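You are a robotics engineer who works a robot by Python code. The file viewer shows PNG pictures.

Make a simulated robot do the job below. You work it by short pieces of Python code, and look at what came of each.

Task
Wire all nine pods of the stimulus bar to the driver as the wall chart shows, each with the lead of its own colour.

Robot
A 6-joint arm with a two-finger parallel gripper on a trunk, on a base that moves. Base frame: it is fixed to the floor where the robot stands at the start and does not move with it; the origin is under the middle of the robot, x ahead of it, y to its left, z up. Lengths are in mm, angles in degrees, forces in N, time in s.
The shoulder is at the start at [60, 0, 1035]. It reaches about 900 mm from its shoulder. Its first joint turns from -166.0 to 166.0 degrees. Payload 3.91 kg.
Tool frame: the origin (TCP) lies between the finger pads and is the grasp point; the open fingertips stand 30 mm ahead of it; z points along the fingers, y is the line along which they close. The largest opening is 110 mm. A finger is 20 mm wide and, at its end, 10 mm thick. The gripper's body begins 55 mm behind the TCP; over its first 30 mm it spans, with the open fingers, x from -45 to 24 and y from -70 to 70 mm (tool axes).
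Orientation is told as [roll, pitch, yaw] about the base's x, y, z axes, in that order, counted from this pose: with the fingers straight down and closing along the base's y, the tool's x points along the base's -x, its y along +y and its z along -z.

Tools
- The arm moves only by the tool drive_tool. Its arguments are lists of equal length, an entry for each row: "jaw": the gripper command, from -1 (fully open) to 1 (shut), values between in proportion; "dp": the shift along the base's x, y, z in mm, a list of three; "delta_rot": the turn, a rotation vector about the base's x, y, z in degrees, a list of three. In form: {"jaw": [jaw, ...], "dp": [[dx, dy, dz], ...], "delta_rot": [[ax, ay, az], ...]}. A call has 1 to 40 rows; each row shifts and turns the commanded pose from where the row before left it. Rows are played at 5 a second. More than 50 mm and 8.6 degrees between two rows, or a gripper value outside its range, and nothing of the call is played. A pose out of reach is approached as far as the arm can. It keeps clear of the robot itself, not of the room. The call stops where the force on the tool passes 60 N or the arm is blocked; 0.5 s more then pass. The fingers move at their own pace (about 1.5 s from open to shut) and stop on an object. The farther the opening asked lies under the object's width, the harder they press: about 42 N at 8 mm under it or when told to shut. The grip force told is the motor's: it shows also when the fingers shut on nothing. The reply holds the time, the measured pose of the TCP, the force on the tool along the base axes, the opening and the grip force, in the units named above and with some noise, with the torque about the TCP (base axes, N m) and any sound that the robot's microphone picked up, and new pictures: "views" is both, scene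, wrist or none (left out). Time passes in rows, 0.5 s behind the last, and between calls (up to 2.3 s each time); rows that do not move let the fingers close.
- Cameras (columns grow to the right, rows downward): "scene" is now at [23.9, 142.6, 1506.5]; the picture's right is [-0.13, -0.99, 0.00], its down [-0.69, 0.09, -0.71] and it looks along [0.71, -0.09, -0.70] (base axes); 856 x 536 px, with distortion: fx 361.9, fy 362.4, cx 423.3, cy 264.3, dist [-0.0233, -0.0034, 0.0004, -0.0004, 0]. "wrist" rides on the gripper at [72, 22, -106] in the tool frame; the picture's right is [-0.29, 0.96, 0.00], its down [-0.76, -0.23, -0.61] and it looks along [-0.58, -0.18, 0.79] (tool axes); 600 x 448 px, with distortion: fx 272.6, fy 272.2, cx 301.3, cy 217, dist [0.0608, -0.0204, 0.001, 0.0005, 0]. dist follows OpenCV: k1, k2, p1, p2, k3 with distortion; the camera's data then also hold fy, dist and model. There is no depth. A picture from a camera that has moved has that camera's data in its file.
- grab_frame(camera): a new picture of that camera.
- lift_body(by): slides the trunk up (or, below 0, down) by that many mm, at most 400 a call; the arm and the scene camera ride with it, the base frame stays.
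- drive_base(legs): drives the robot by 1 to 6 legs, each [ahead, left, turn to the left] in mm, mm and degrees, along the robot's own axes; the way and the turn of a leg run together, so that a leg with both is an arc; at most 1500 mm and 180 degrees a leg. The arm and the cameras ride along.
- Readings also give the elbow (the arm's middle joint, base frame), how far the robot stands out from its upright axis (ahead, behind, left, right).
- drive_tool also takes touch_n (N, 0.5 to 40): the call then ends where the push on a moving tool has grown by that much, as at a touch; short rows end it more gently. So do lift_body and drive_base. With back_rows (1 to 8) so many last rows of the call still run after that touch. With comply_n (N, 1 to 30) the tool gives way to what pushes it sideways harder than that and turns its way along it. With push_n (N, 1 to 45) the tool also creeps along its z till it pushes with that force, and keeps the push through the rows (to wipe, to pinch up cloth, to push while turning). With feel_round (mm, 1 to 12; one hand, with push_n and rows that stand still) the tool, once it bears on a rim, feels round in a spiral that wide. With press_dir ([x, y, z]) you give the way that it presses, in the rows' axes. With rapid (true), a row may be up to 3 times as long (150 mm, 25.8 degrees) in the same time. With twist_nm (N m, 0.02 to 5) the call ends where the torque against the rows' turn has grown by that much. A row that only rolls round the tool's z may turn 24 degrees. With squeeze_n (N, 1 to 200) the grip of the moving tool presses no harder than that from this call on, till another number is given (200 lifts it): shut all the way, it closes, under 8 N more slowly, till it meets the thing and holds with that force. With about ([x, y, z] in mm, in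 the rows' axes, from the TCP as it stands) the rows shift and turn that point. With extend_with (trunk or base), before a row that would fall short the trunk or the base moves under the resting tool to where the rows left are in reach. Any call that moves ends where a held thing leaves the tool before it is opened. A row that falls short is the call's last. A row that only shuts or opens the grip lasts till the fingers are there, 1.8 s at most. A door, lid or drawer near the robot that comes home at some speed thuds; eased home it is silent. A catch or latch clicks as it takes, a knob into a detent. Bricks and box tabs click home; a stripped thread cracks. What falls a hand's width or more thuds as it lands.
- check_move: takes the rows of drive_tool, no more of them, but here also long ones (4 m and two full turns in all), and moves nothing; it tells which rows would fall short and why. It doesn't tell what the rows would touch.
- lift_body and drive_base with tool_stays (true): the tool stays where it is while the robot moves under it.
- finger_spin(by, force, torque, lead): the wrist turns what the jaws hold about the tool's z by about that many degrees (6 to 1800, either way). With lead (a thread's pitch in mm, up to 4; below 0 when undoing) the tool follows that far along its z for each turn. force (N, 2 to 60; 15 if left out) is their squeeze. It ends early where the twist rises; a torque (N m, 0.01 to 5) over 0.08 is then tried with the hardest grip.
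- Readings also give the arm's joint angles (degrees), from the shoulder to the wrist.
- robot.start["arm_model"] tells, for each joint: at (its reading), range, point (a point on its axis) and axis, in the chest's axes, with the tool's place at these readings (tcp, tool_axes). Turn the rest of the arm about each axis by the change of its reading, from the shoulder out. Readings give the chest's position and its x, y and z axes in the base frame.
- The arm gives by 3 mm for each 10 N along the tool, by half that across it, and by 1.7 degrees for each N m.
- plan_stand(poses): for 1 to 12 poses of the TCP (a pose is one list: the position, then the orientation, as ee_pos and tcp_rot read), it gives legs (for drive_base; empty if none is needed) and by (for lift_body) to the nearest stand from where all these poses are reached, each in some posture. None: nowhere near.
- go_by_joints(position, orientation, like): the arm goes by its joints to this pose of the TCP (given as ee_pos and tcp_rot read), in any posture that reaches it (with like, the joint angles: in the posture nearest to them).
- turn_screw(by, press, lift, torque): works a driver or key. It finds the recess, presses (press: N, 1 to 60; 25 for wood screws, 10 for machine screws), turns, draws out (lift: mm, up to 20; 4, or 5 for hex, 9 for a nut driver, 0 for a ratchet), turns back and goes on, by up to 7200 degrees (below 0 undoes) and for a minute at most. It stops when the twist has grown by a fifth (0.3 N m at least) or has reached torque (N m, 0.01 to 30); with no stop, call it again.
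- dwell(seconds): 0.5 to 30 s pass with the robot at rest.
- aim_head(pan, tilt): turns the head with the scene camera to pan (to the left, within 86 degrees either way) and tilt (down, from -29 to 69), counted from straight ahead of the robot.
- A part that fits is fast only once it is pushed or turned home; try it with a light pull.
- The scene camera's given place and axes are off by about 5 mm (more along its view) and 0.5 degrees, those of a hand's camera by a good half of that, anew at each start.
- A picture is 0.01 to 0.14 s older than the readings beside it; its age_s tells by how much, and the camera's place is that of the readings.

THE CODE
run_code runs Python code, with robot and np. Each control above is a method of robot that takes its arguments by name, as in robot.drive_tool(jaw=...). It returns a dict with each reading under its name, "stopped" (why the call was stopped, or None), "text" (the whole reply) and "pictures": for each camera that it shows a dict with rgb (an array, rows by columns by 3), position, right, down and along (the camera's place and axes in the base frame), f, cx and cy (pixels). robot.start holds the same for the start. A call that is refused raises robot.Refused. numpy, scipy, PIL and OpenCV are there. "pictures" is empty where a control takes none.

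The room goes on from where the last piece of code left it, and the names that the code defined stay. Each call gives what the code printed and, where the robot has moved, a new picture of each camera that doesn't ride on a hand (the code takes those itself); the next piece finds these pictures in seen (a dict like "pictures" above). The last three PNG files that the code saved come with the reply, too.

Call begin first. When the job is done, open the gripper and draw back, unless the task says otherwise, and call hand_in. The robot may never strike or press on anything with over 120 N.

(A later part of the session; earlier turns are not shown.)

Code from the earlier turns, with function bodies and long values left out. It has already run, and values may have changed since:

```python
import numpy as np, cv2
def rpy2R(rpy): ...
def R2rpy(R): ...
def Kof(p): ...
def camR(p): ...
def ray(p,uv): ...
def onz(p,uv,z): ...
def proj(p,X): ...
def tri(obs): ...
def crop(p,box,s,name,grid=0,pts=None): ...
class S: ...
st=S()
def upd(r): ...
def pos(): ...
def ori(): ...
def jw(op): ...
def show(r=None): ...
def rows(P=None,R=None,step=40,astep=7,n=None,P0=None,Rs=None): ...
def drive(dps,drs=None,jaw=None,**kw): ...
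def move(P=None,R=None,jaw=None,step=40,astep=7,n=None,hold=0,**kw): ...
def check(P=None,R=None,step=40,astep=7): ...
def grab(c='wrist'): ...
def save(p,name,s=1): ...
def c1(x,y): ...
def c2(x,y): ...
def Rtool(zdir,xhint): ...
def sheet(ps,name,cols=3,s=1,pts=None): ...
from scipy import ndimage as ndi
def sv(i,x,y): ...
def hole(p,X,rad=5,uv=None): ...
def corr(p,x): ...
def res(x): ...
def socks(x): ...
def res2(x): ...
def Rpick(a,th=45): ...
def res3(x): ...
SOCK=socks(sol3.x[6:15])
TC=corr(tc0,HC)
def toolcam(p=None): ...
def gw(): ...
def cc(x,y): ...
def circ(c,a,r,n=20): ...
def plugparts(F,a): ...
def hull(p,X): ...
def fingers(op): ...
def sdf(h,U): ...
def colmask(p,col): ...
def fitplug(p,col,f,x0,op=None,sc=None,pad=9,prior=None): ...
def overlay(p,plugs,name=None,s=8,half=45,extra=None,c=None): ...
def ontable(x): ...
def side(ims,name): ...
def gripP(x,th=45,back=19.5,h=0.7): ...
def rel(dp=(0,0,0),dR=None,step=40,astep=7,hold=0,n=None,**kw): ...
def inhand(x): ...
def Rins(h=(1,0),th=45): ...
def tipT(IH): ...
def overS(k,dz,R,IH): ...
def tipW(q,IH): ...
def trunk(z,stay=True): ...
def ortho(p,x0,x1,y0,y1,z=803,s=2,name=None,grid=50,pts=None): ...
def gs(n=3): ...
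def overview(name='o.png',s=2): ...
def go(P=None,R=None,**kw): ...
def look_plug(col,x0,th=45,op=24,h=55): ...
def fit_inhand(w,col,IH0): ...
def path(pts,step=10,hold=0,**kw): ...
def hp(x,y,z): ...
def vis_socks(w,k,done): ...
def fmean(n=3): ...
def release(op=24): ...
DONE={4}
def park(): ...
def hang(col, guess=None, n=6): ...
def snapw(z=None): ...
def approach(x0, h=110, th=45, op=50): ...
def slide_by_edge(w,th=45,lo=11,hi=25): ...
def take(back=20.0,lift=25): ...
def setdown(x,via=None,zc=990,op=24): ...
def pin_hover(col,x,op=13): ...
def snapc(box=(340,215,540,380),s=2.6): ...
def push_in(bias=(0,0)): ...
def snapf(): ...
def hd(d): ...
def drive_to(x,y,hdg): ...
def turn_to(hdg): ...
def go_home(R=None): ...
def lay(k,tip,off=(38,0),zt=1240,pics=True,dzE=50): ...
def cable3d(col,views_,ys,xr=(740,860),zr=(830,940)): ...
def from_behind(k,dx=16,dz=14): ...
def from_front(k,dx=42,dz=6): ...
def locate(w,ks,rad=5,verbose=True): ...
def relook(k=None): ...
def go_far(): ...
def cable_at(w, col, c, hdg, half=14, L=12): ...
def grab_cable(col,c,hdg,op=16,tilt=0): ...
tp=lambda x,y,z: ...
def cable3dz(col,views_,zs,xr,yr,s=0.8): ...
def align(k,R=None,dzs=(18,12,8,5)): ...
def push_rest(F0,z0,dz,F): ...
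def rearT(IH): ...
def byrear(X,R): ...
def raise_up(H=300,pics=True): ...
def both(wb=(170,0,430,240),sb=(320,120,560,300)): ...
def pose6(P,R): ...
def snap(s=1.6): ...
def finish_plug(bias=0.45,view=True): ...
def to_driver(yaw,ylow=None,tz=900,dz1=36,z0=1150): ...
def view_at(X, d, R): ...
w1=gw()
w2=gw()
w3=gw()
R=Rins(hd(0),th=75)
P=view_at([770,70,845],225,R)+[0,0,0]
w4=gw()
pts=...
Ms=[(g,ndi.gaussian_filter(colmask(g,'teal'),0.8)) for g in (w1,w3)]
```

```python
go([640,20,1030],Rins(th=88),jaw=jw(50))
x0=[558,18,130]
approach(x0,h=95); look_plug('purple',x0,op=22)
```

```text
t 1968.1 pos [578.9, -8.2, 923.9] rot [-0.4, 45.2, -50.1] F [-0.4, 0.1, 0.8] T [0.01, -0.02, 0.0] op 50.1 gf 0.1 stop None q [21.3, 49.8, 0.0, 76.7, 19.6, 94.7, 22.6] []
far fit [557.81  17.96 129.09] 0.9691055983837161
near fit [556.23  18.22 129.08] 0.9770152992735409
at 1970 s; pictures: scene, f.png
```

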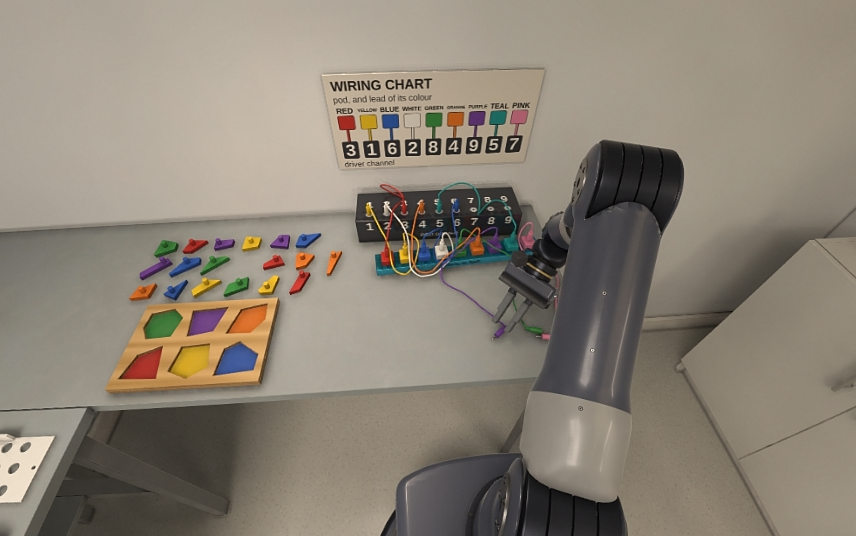

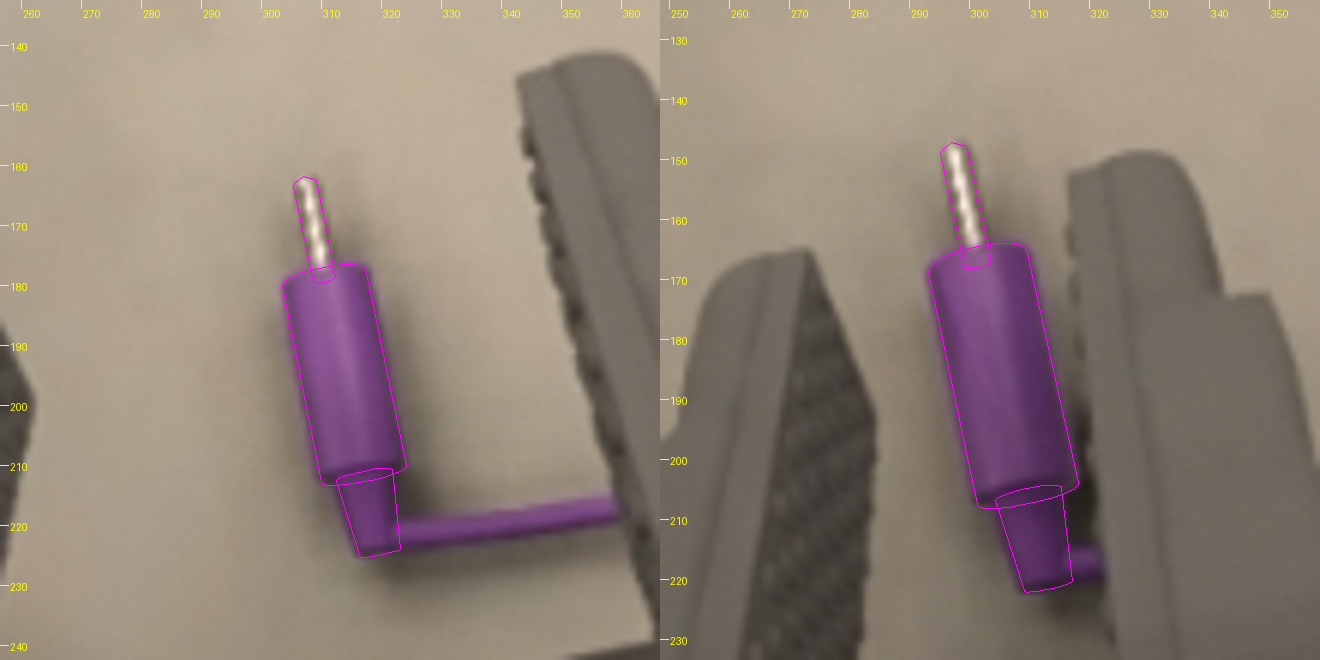

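```python
take(back=20)
a=ontable(st.plug[1])[1]; ims=[]
for X,R in (((578,-55,905),Rpick(a,28)),((655,-85,1015),rpy2R([0,0,-15])),((765,-88,1075),Rins(hd(15),75))):
    path([(byrear(X,R),R)],step=6,hold=2); ims.append(gw()); print(st.r['force'])
trunk(900)
R=Rins(hd(24),60); path([(byrear((835,-90,1030),R),R)],step=6,hold=3); show()
side([crop(g,(100,0,580,300),1.25,None) for g in ims],'s.png'); save(gw(),'w.png',1.5)
```

```text
STOPPED stopped in row 11: the force on the tool changed by as much as was asked; the commanded pose now lies on the row's line, as far along as the tool got
touch True [-0.32, 0.09, 0.66] corner height -1.4 -0.0
opening 10.4 [-1.2, 0.1, -0.2]
in hand [20.3  5.4  0.   0.1] op 10.4
[-0.2, 0.1, 0.2]
[0.1, 0.1, -0.1]
[0.0, 0.3, 0.8]
t 1996.1 pos [814.7, -99.8, 1034.3] rot [0.1, -30.1, 23.7] F [0.5, 0.2, -0.4] T [0.01, 0.01, -0.02] op 10.6 gf 42.6 stop None q [21.7, 43.1, 0.0, 37.4, 21.6, 78.4, -46.2] []
at 1996 s; pictures: scene, g.png, s.png, w.png
```

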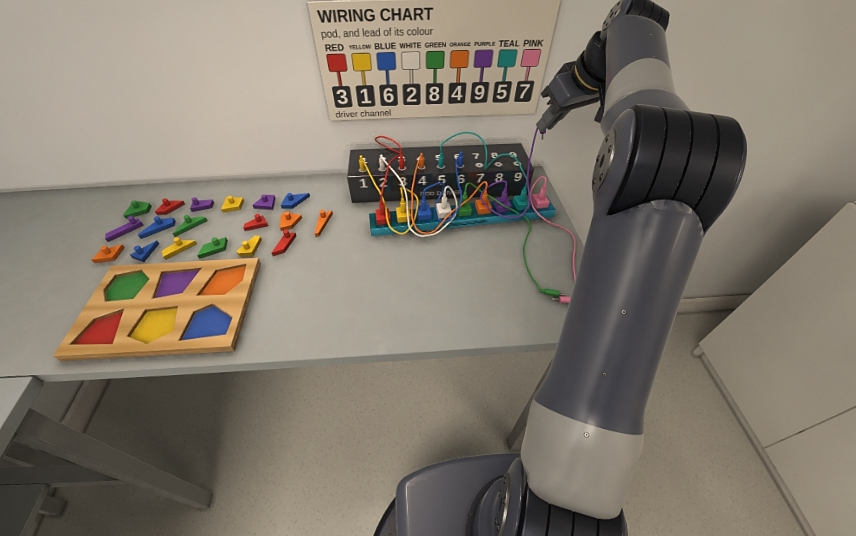

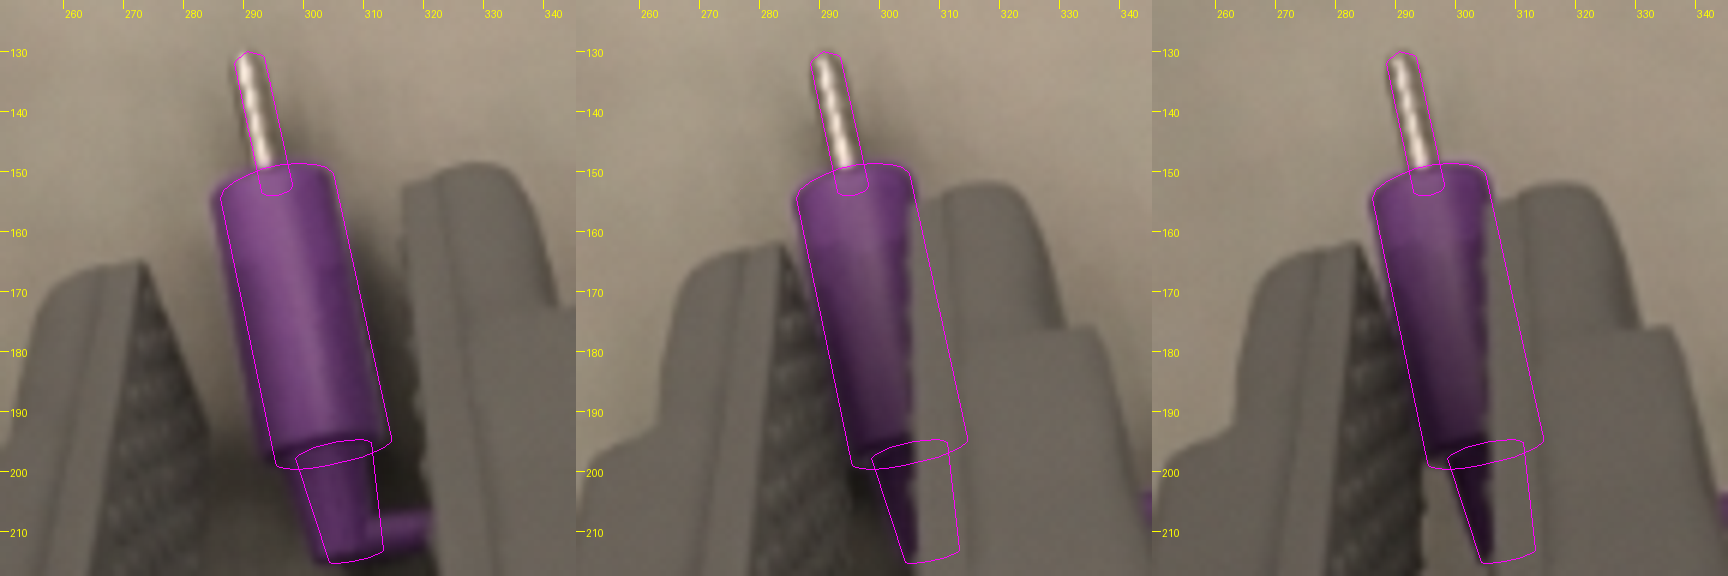

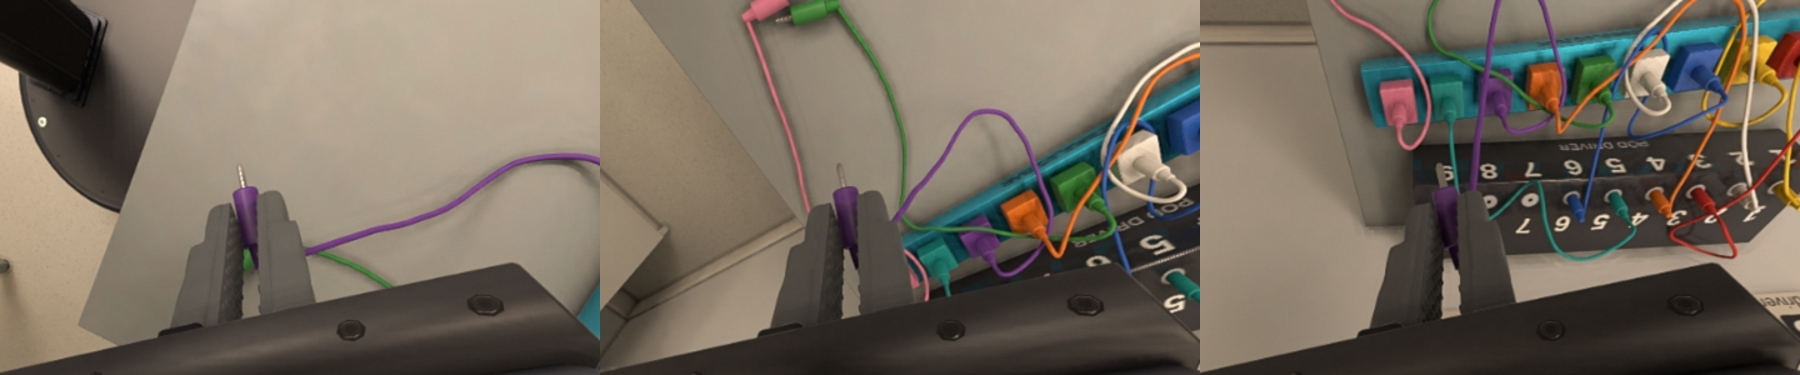

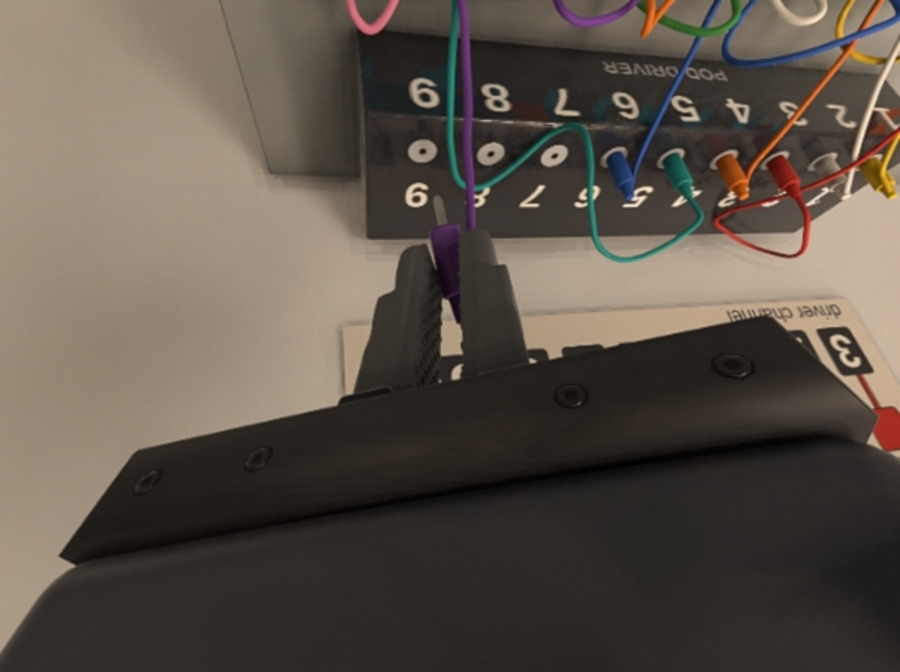

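```python
k=17; R=Rins(hd(25)); st.Rd=R
path([(overS(k,48,R,st.IH)+[-30,-18,0],R),(overS(k,22,R,st.IH)+[-4,-16,0],R),(overS(k,18,R,st.IH),R)],step=5,hold=3); show()
w=gw(); save(w,'w.png',1.5)
```

```text
t 2002.3 pos [873.3, -91.4, 947.0] rot [-0.1, -45.1, 25.3] F [-0.4, 0.0, -0.4] T [0.02, 0.01, 0.0] op 10.6 gf 41.5 stop None q [22.0, 49.4, 0.0, 46.9, 38.8, 56.5, -61.8] []
at 2002 s; pictures: scene, w.png
```

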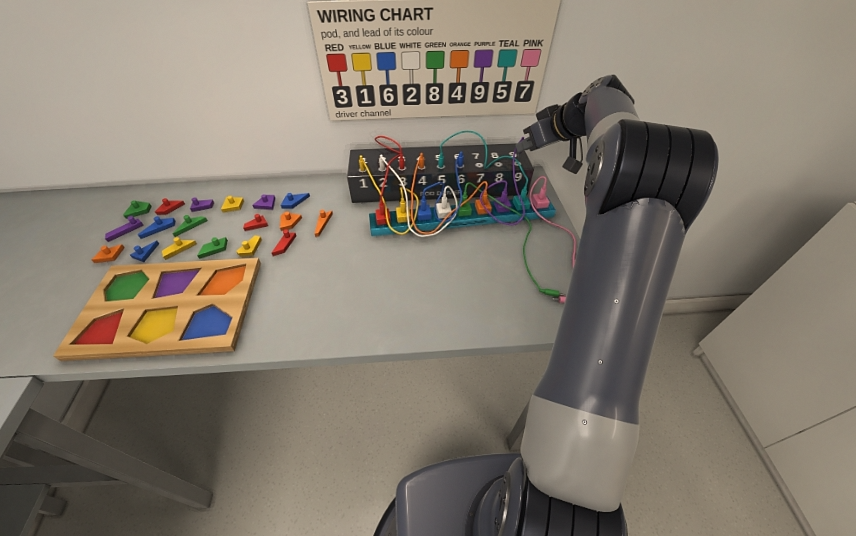

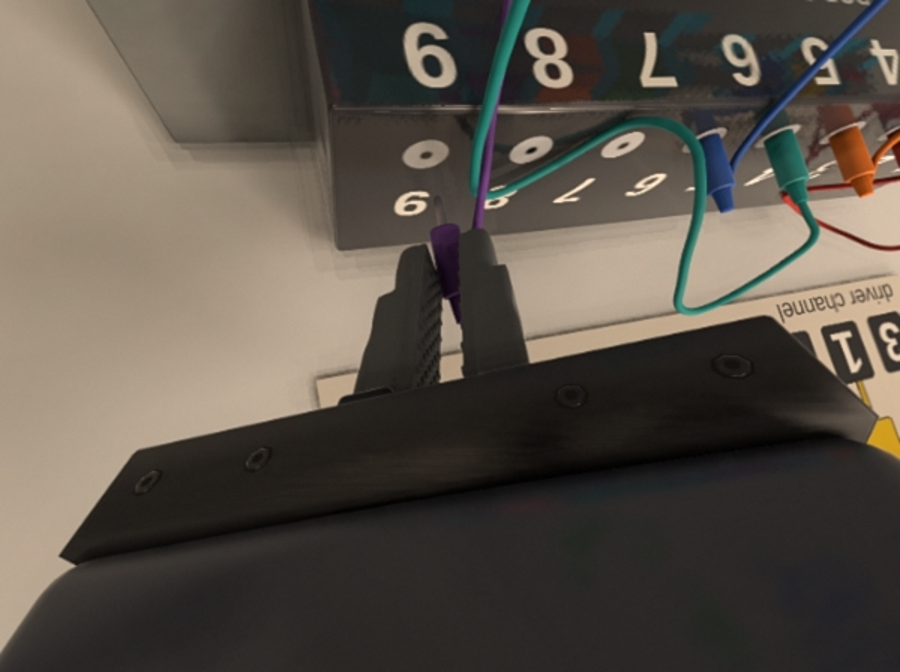

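```python
align(17,st.Rd)
```

```text
tip-socket [-0.76  0.21 18.13] filtered [-0.76  0.21 18.13] [15, 16, 17] F [-0.1, 0.3, 0.1]
tip-socket [ 0.08  0.04 11.52] filtered [ 0.29  0.02 11.76] [15, 16, 17] F [0.3, 0.2, 1.1]
tip-socket [-0.16 -0.36  7.79] filtered [ 0.28 -0.25  7.93] [15, 16, 17] F [-0.5, -0.6, -0.3]
tip-socket [-0.02 -0.22  5.62] filtered [ 0.37 -0.16  5.16] [15, 16, 17] F [0.6, -0.7, -1.3]
at 2006 s; pictures: scene, f.png, w.png
```

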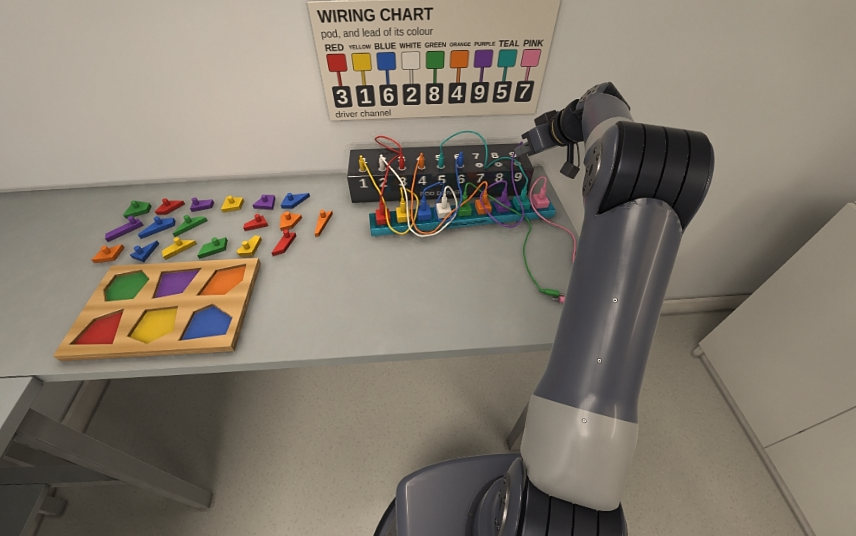

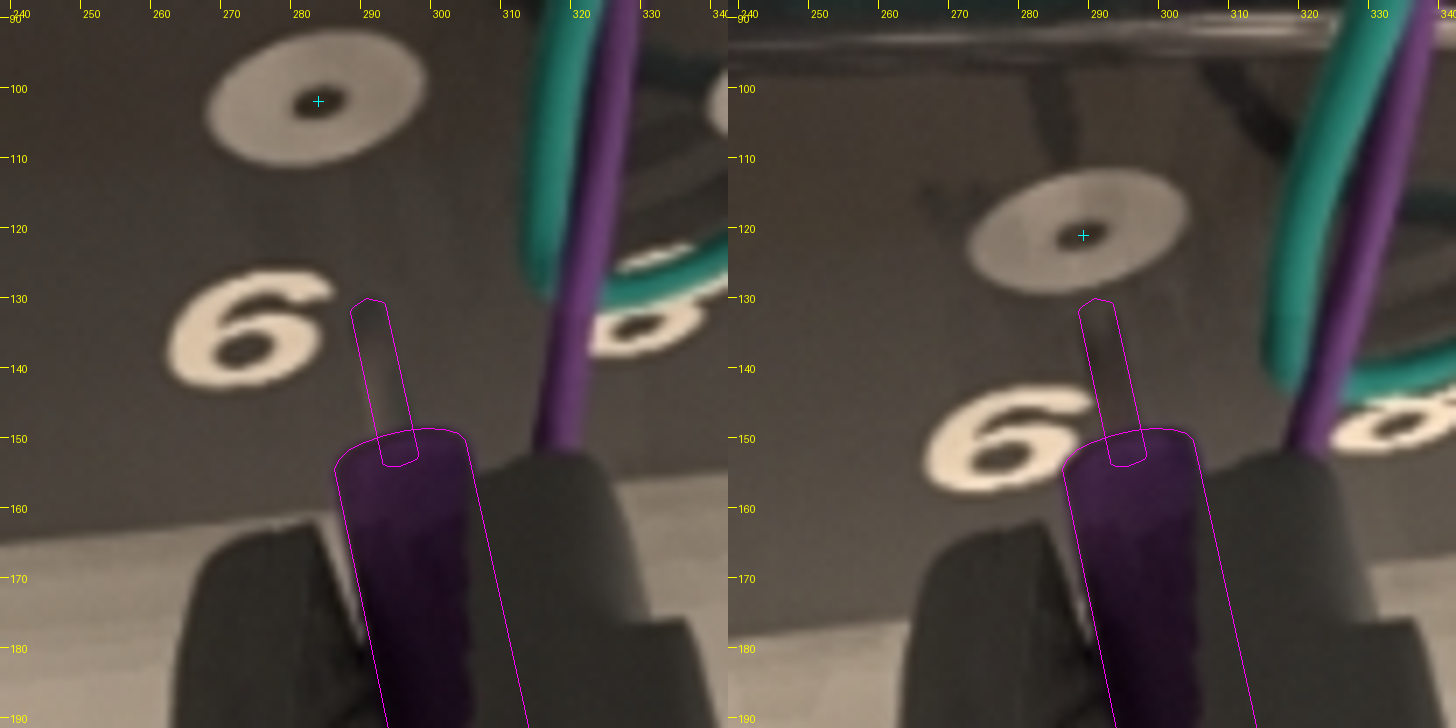

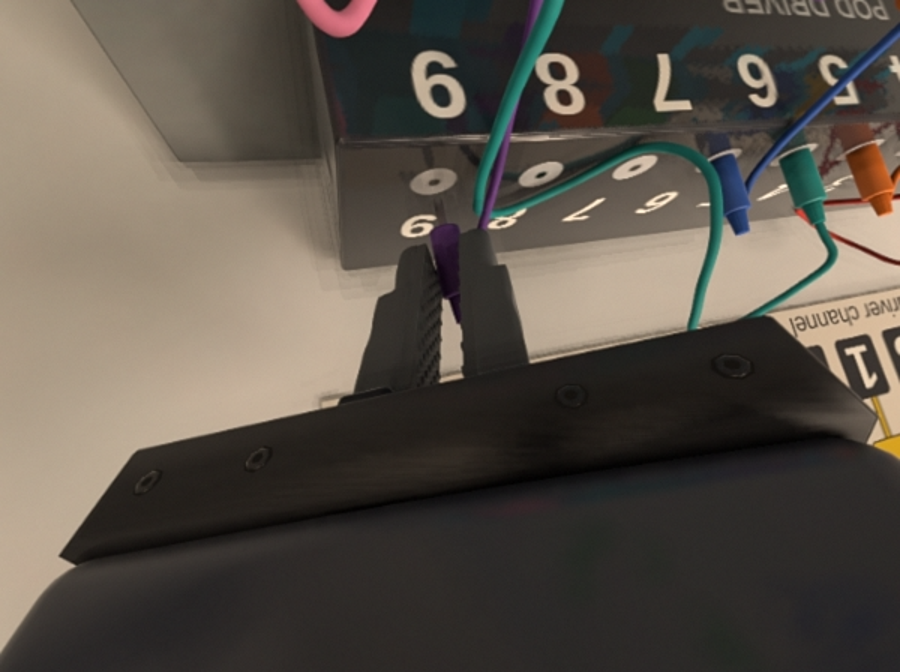

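```python
finish_plug(); print(DONE)
```

```text
cmd -4 z -2.1 [-2.01 -1.15  1.54]
 cmd -6 z -5.0 [ 0.72 -1.5   3.23]
 cmd -8 z -7.3 [ 0.59 -0.62  2.85]
 cmd -10 z -8.6 [ 0.6  -0.39  4.43]
 cmd -13 z -9.3 [ 0.54 -0.67  7.14]
 cmd -16 z -11.5 [ 0.64 -0.04 10.15]
 cmd -19 z -14.7 [0.39 0.08 7.82]
 cmd -22 z -14.8 [-0.03  0.59 12.98]
 cmd -24 z -14.9 [ 0.36  0.72 16.13]
locate [] shift [0. 0. 0.] [0. 0. 0.] res []
pressed tip [  0.26  -0.99 -14.68]
seated True
  pull -15.6 -14.6 [ 0.89 -0.34  3.12]
  pull -14.6 -14.5 [ 0.54 -0.29  2.44]
  pull -13.6 -14.4 [0.16 0.14 0.78]
  pull -12.6 -14.3 [-0.04  0.01 -2.51]
held True reseated with [-0.56  0.46  4.43]
{0, 1, 2, 3, 4, 5, 6, 7, 8, 9, 10, 11, 12, 13, 14, 17}
at 2040 s; pictures: scene, g.png, w.png, o.png
```

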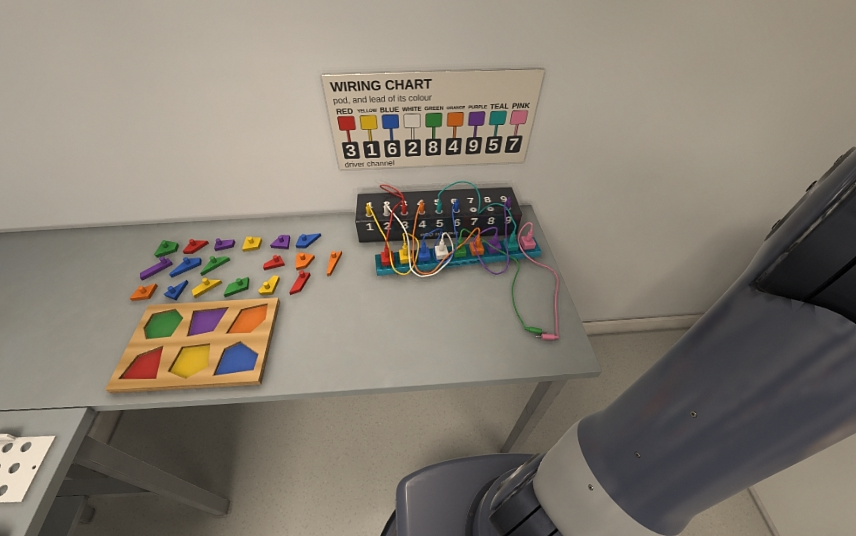

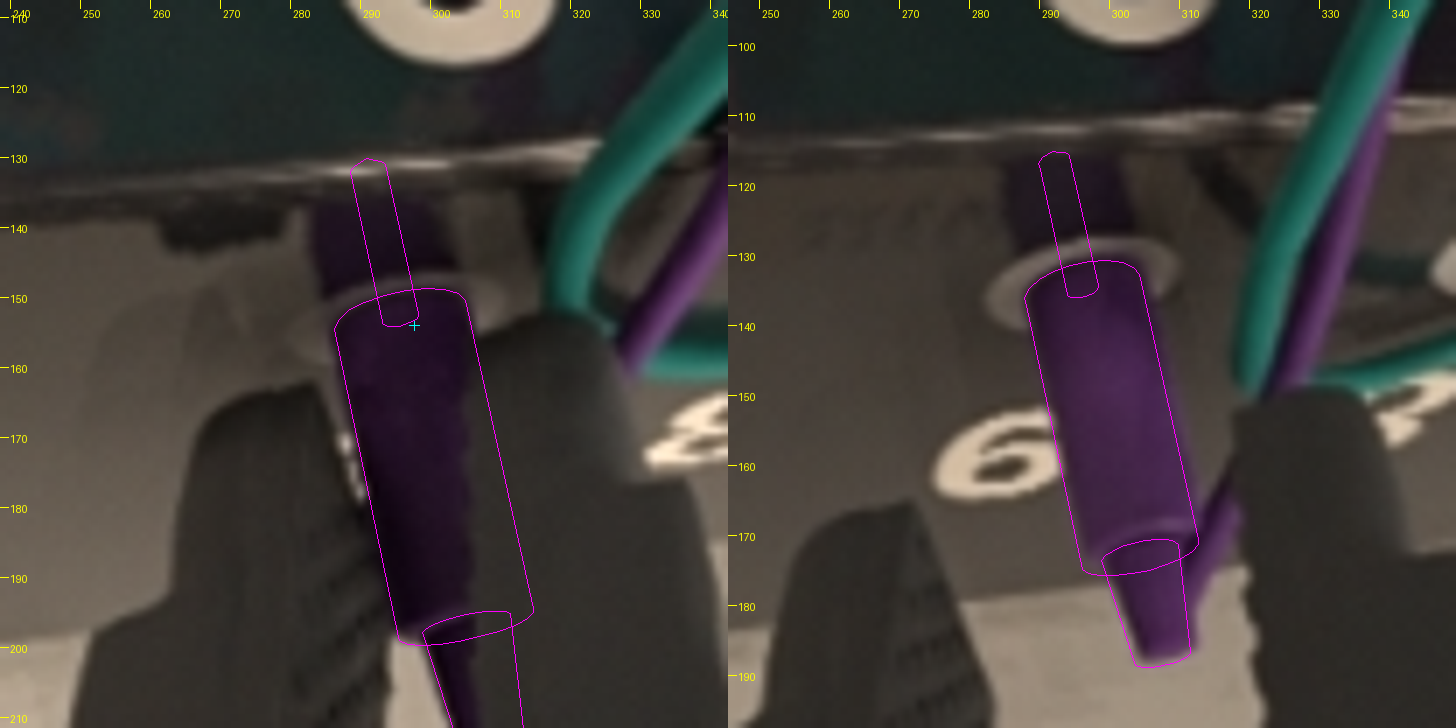

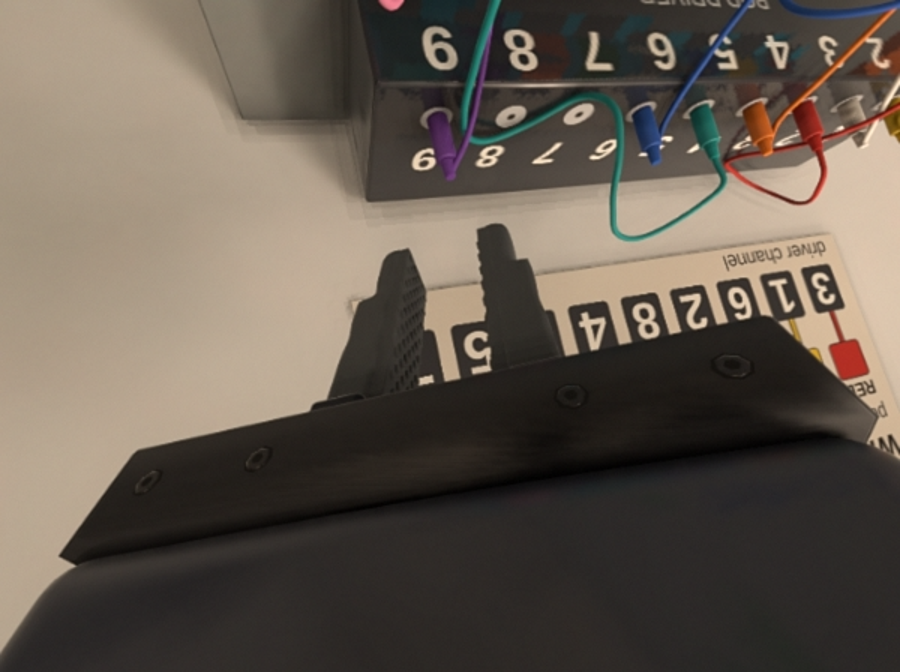

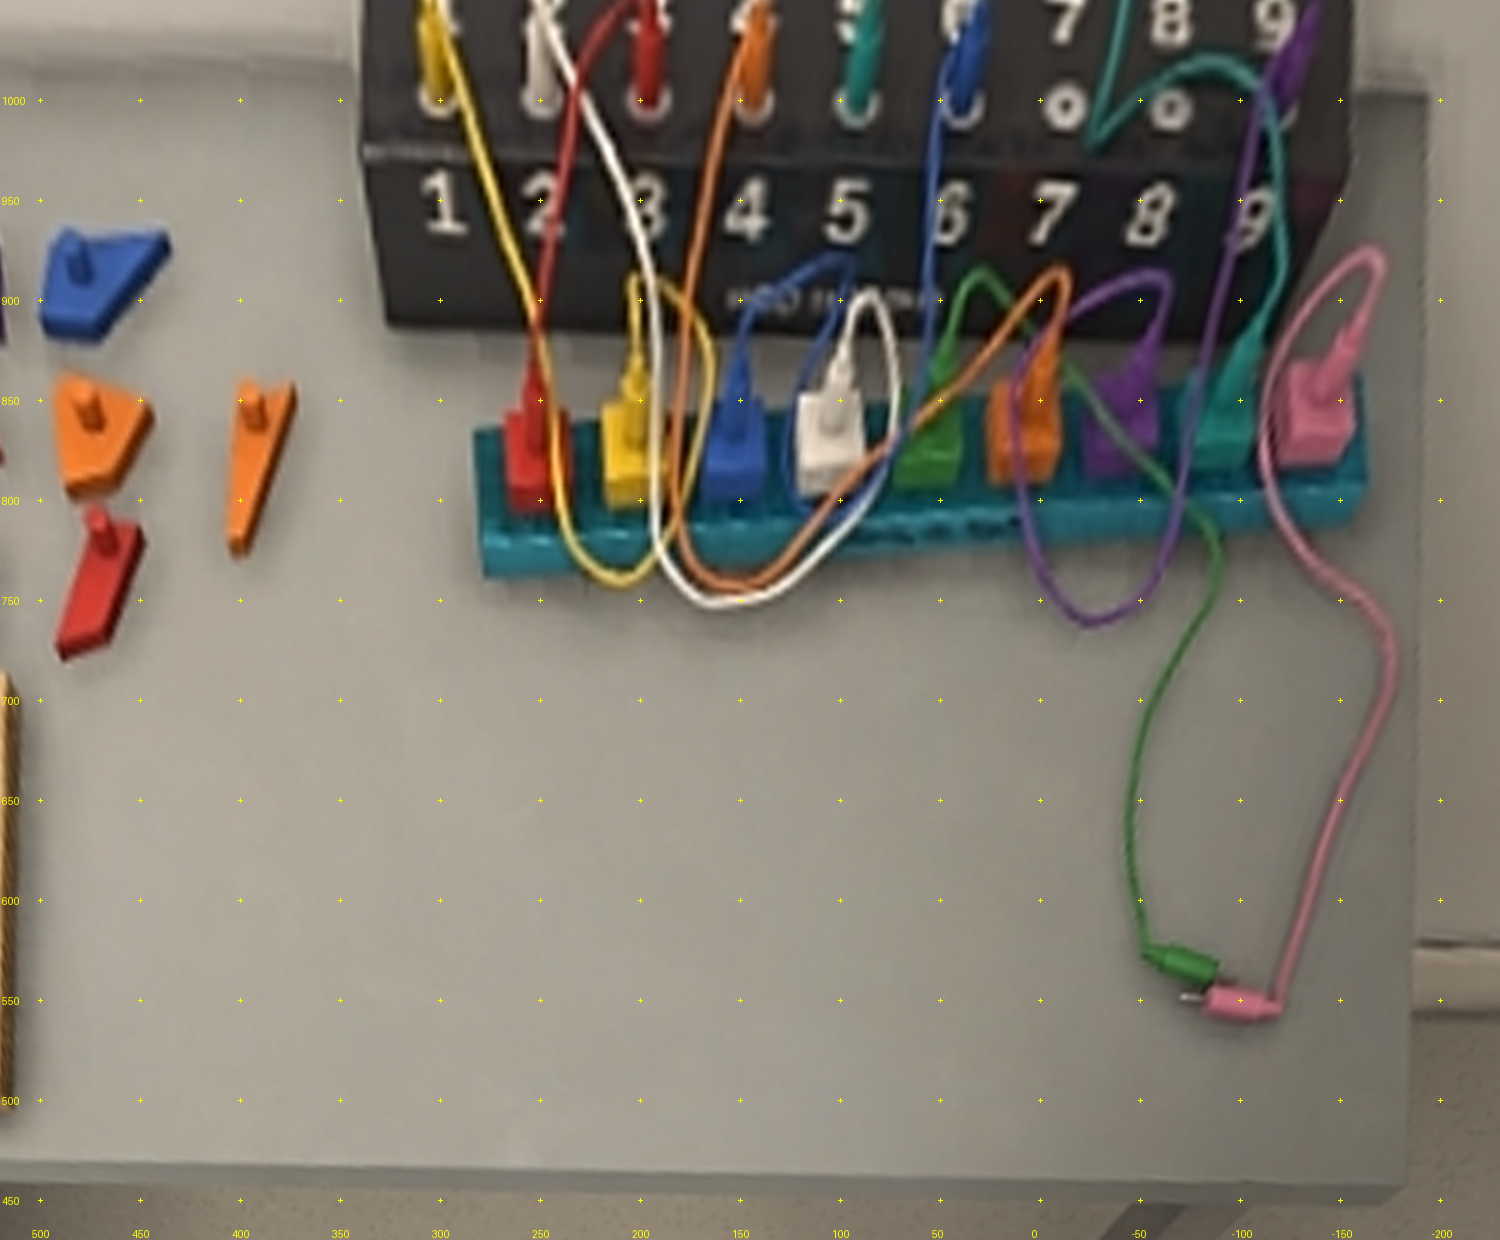

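```python
go([590,-60,980],rpy2R([0,0,5]),jaw=jw(50))
grab_cable('green',(606,-47),5)
rel([0,0,2],step=2); rel([10,55,0],dR=rpy2R([0,0,-12])@rpy2R([0,0,0]).T,step=4,hold=2); rel([0,0,-1],step=2)
drive([[0,0,0]]*3,jaw=jw(18)); rel([0,0,70],step=12,hold=2); drive([[0,0,0]]*2,jaw=jw(70))
w=gw(); ortho(w,500,680,-150,70,z=805.5,s=4,name='o.png',grid=20)
```

```text
[606.11 -48.3 ] 7.666862788536602 7
STOPPED stopped in row 9: the force on the tool changed by as much as was asked; the commanded pose now lies on the row's line, as far along as the tool got
0.30009138513310063
t 2049.5 pos [606.4, -48.9, 830.3] rot [0.0, 0.2, 7.9] F [0.2, 1.3, 1.0] T [0.08, 0.0, 0.02] op 1.8 gf 42.5 stop None q [15.9, 45.0, 0.0, 95.7, -0.1, 39.4, -24.1] []
at 2059 s; pictures: scene, g.png, o.png
```

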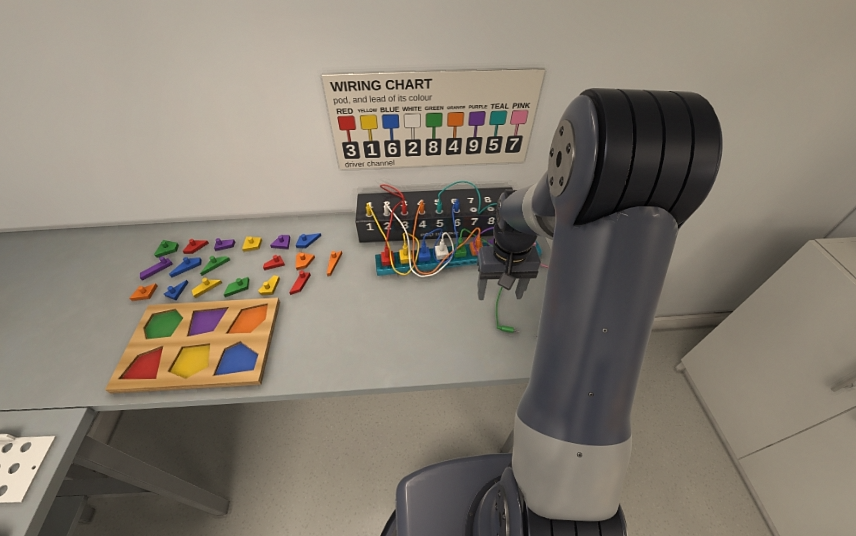

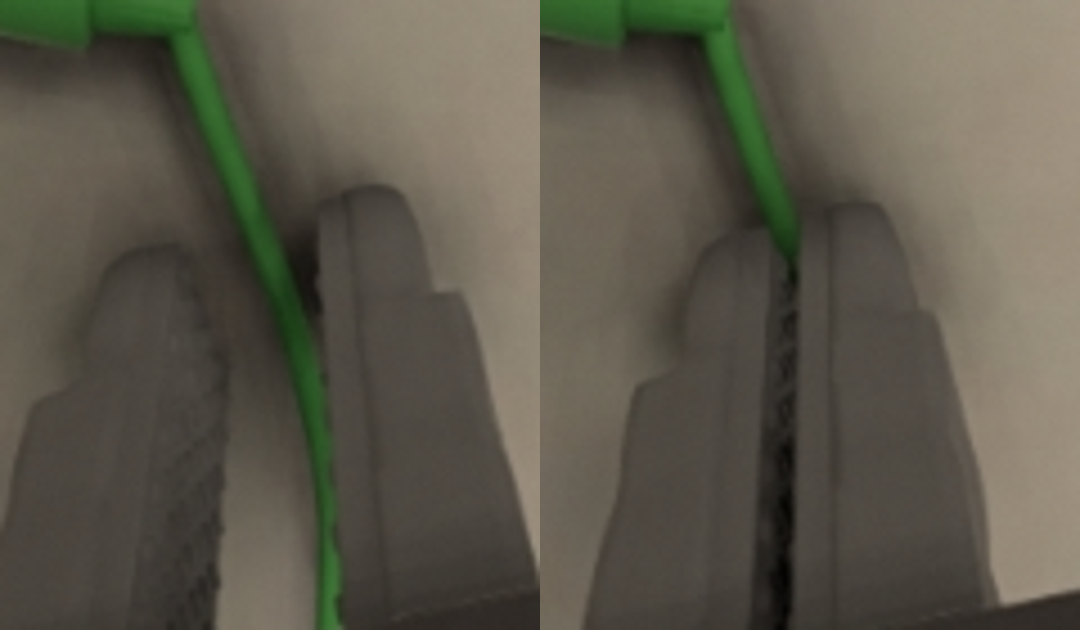

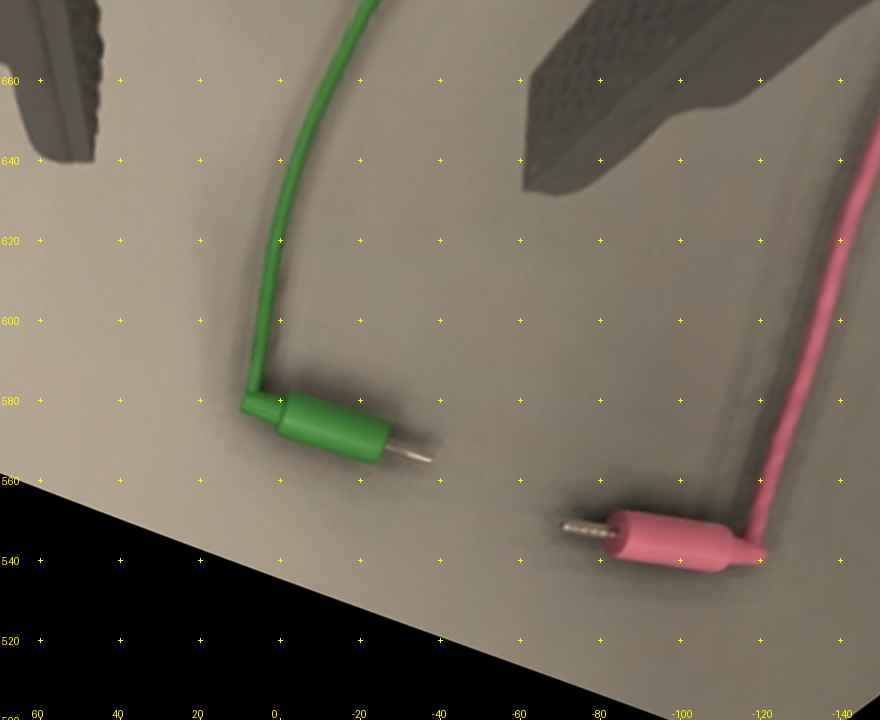

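```python
rel([0,0,60],step=20)
x0=[569,-25,253]
approach(x0,h=95); look_plug('green',x0,op=22)
```

```text
t 2064.7 pos [579.9, 6.9, 922.7] rot [-0.1, 45.2, 72.9] F [-0.4, -0.1, -0.5] T [-0.01, -0.01, -0.02] op 50.4 gf 0.2 stop None q [-10.5, 41.3, 0.0, 94.4, -41.0, 73.9, -40.2] []
far fit [566.87 -23.78 250.91] 0.9639454426989563
near fit [567.52 -24.44 251.15] 0.9685456619415109
at 2067 s; pictures: scene, f.png
```

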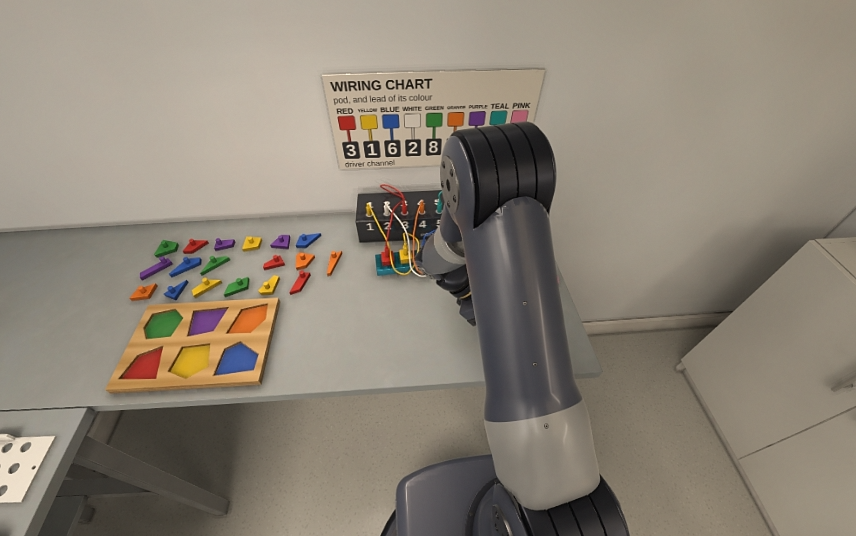

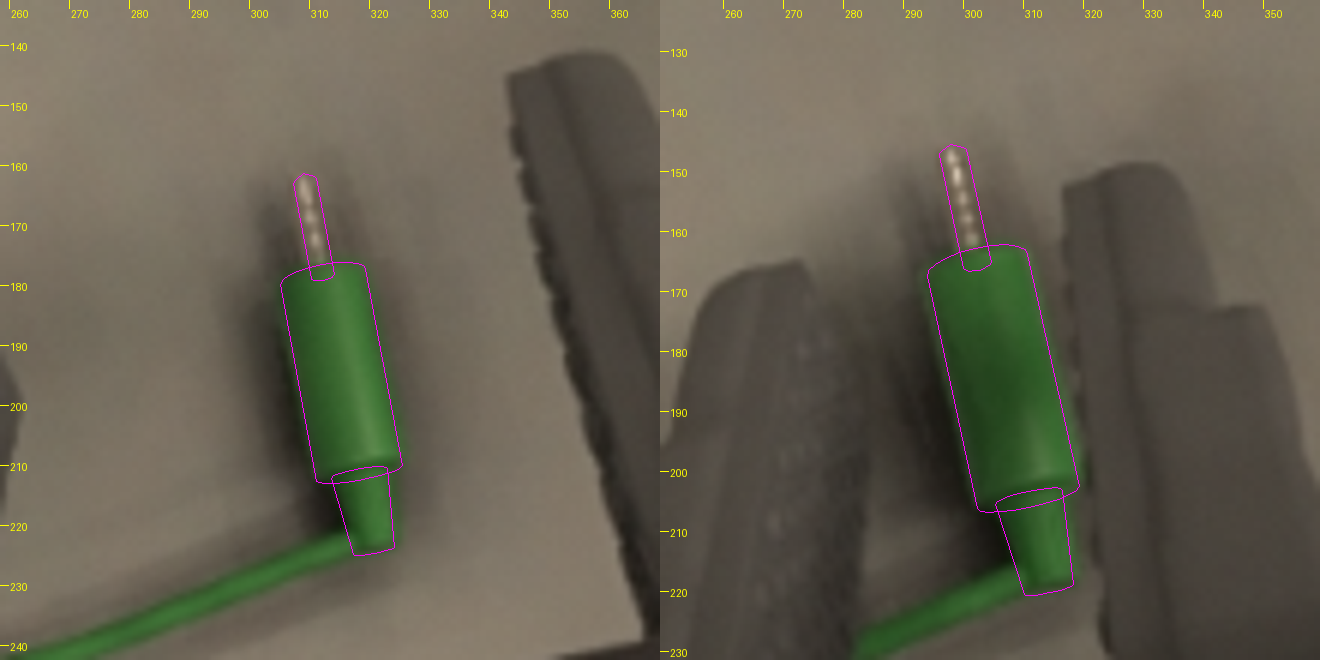

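```python
take(back=20)
a=ontable(st.plug[1])[1]; ims=[]
for X,R in (((600,-5,915),Rpick(a,25)),((670,-15,1000),rpy2R([0,0,20])),((765,-20,1045),Rins(hd(-18),75))):
    path([(byrear(X,R),R)],step=6,hold=2); ims.append(gw()); print(st.r['force'])
trunk(900)
R=Rins(hd(-25),58); path([(byrear((830,-25,1020),R),R)],step=6,hold=3); show()
side([crop(g,(100,0,580,300),1.25,None) for g in ims],'s.png'); save(gw(),'w.png',1.5)
```

```text
STOPPED stopped in row 11: the force on the tool changed by as much as was asked; the commanded pose now lies on the row's line, as far along as the tool got
touch True [1.29, 0.89, 1.95] corner height -0.3 0.3
opening 9.8 [-0.4, -0.6, -0.6]
in hand [20.2  5.4  0.   0.1] op 9.8
[-0.2, 0.8, 0.2]
[0.0, -1.0, -0.3]
[-0.2, 0.4, -0.8]
t 2091.8 pos [808.5, -15.2, 1021.8] rot [0.5, -32.0, -25.5] F [-0.9, -0.6, 0.3] T [0.01, 0.0, 0.0] op 9.8 gf 42.5 stop None q [4.2, 33.4, 0.0, 55.3, -11.9, 61.3, 23.7] []
at 2092 s; pictures: scene, g.png, s.png, w.png
```

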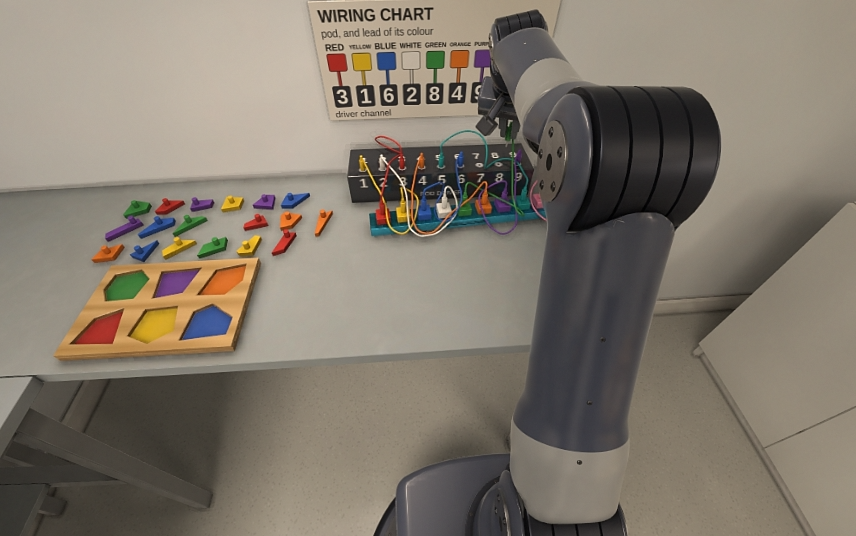

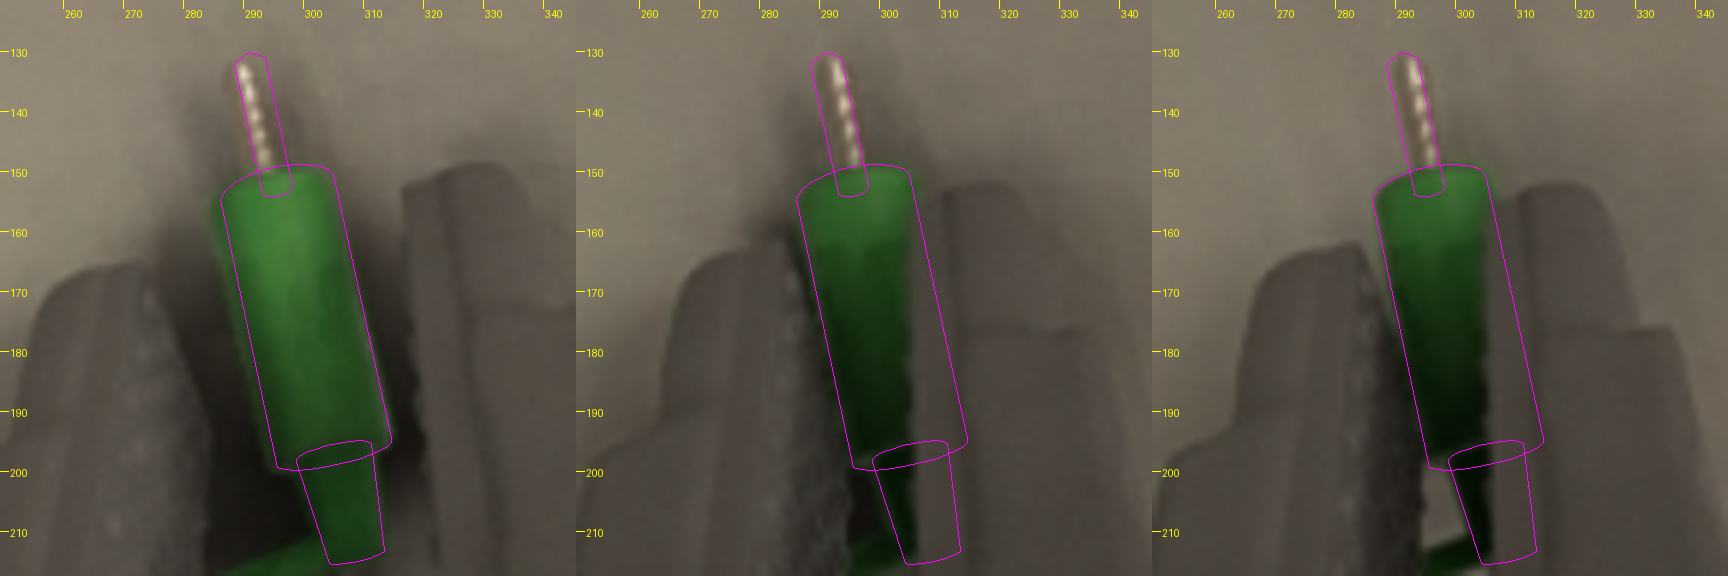

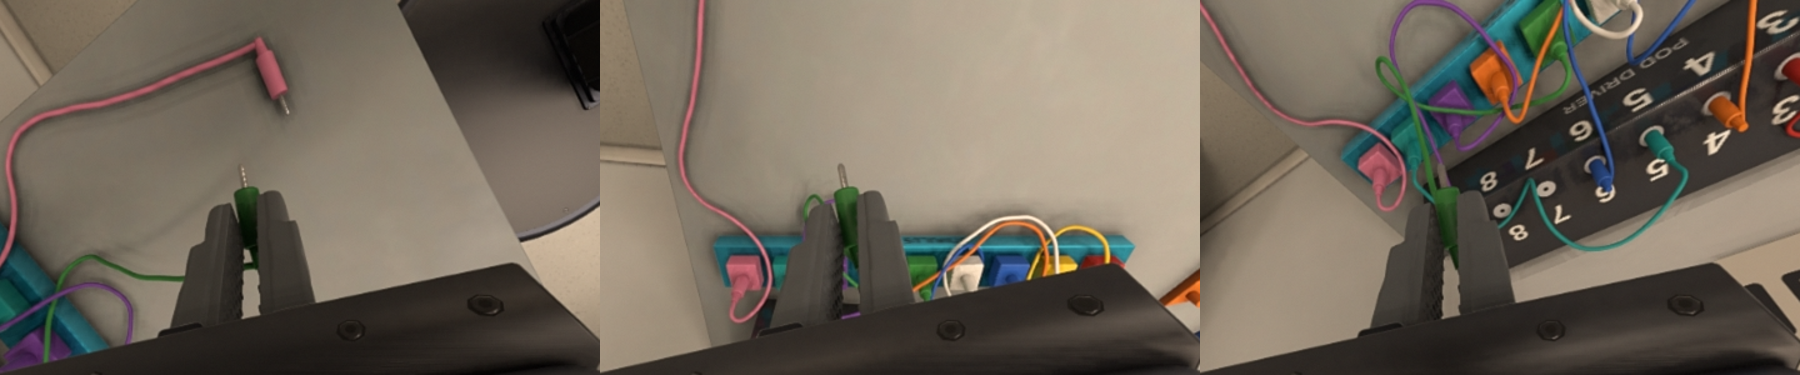

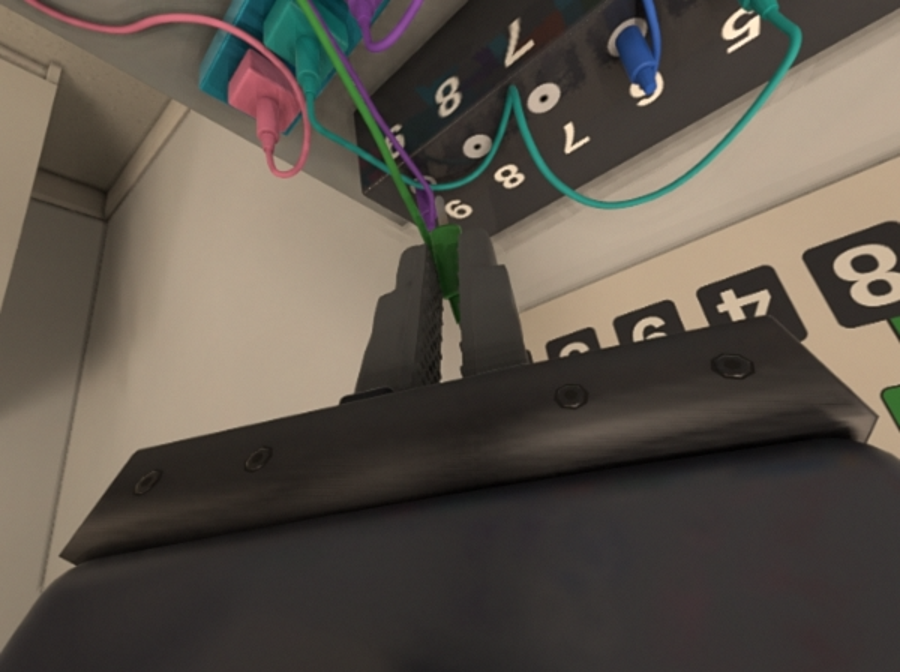

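```python
k=16; R=Rins(hd(-25)); st.Rd=R; ws=[]
path([(overS(k,45,R,st.IH)+[-45,6,0],R),(overS(k,8,R,st.IH)+[-32,3,0],R)],step=5,hold=3); ws.append(gw())
path([(overS(k,6,R,st.IH)+[-12,0,0],R)],step=3,hold=3); ws.append(gw())
path([(overS(k,6,R,st.IH),R)],step=3,hold=3); ws.append(gw()); show()
side([overlay(toolcam(w),[inhand(st.IH)],s=4,half=75,extra=np.atleast_2d(proj(w,SOCK)),c=(291,135)) for w in ws],'s.png'); save(ws[-1],'w.png',1.5)
```

```text
t 2100.1 pos [876.7, -25.4, 935.5] rot [-0.1, -44.7, -24.8] F [0.5, -0.2, -0.5] T [-0.01, -0.02, 0.01] op 9.8 gf 42.2 stop None q [3.4, 43.1, 0.0, 59.7, -25.0, 37.1, 35.9] []
at 2100 s; pictures: scene, s.png, w.png
```

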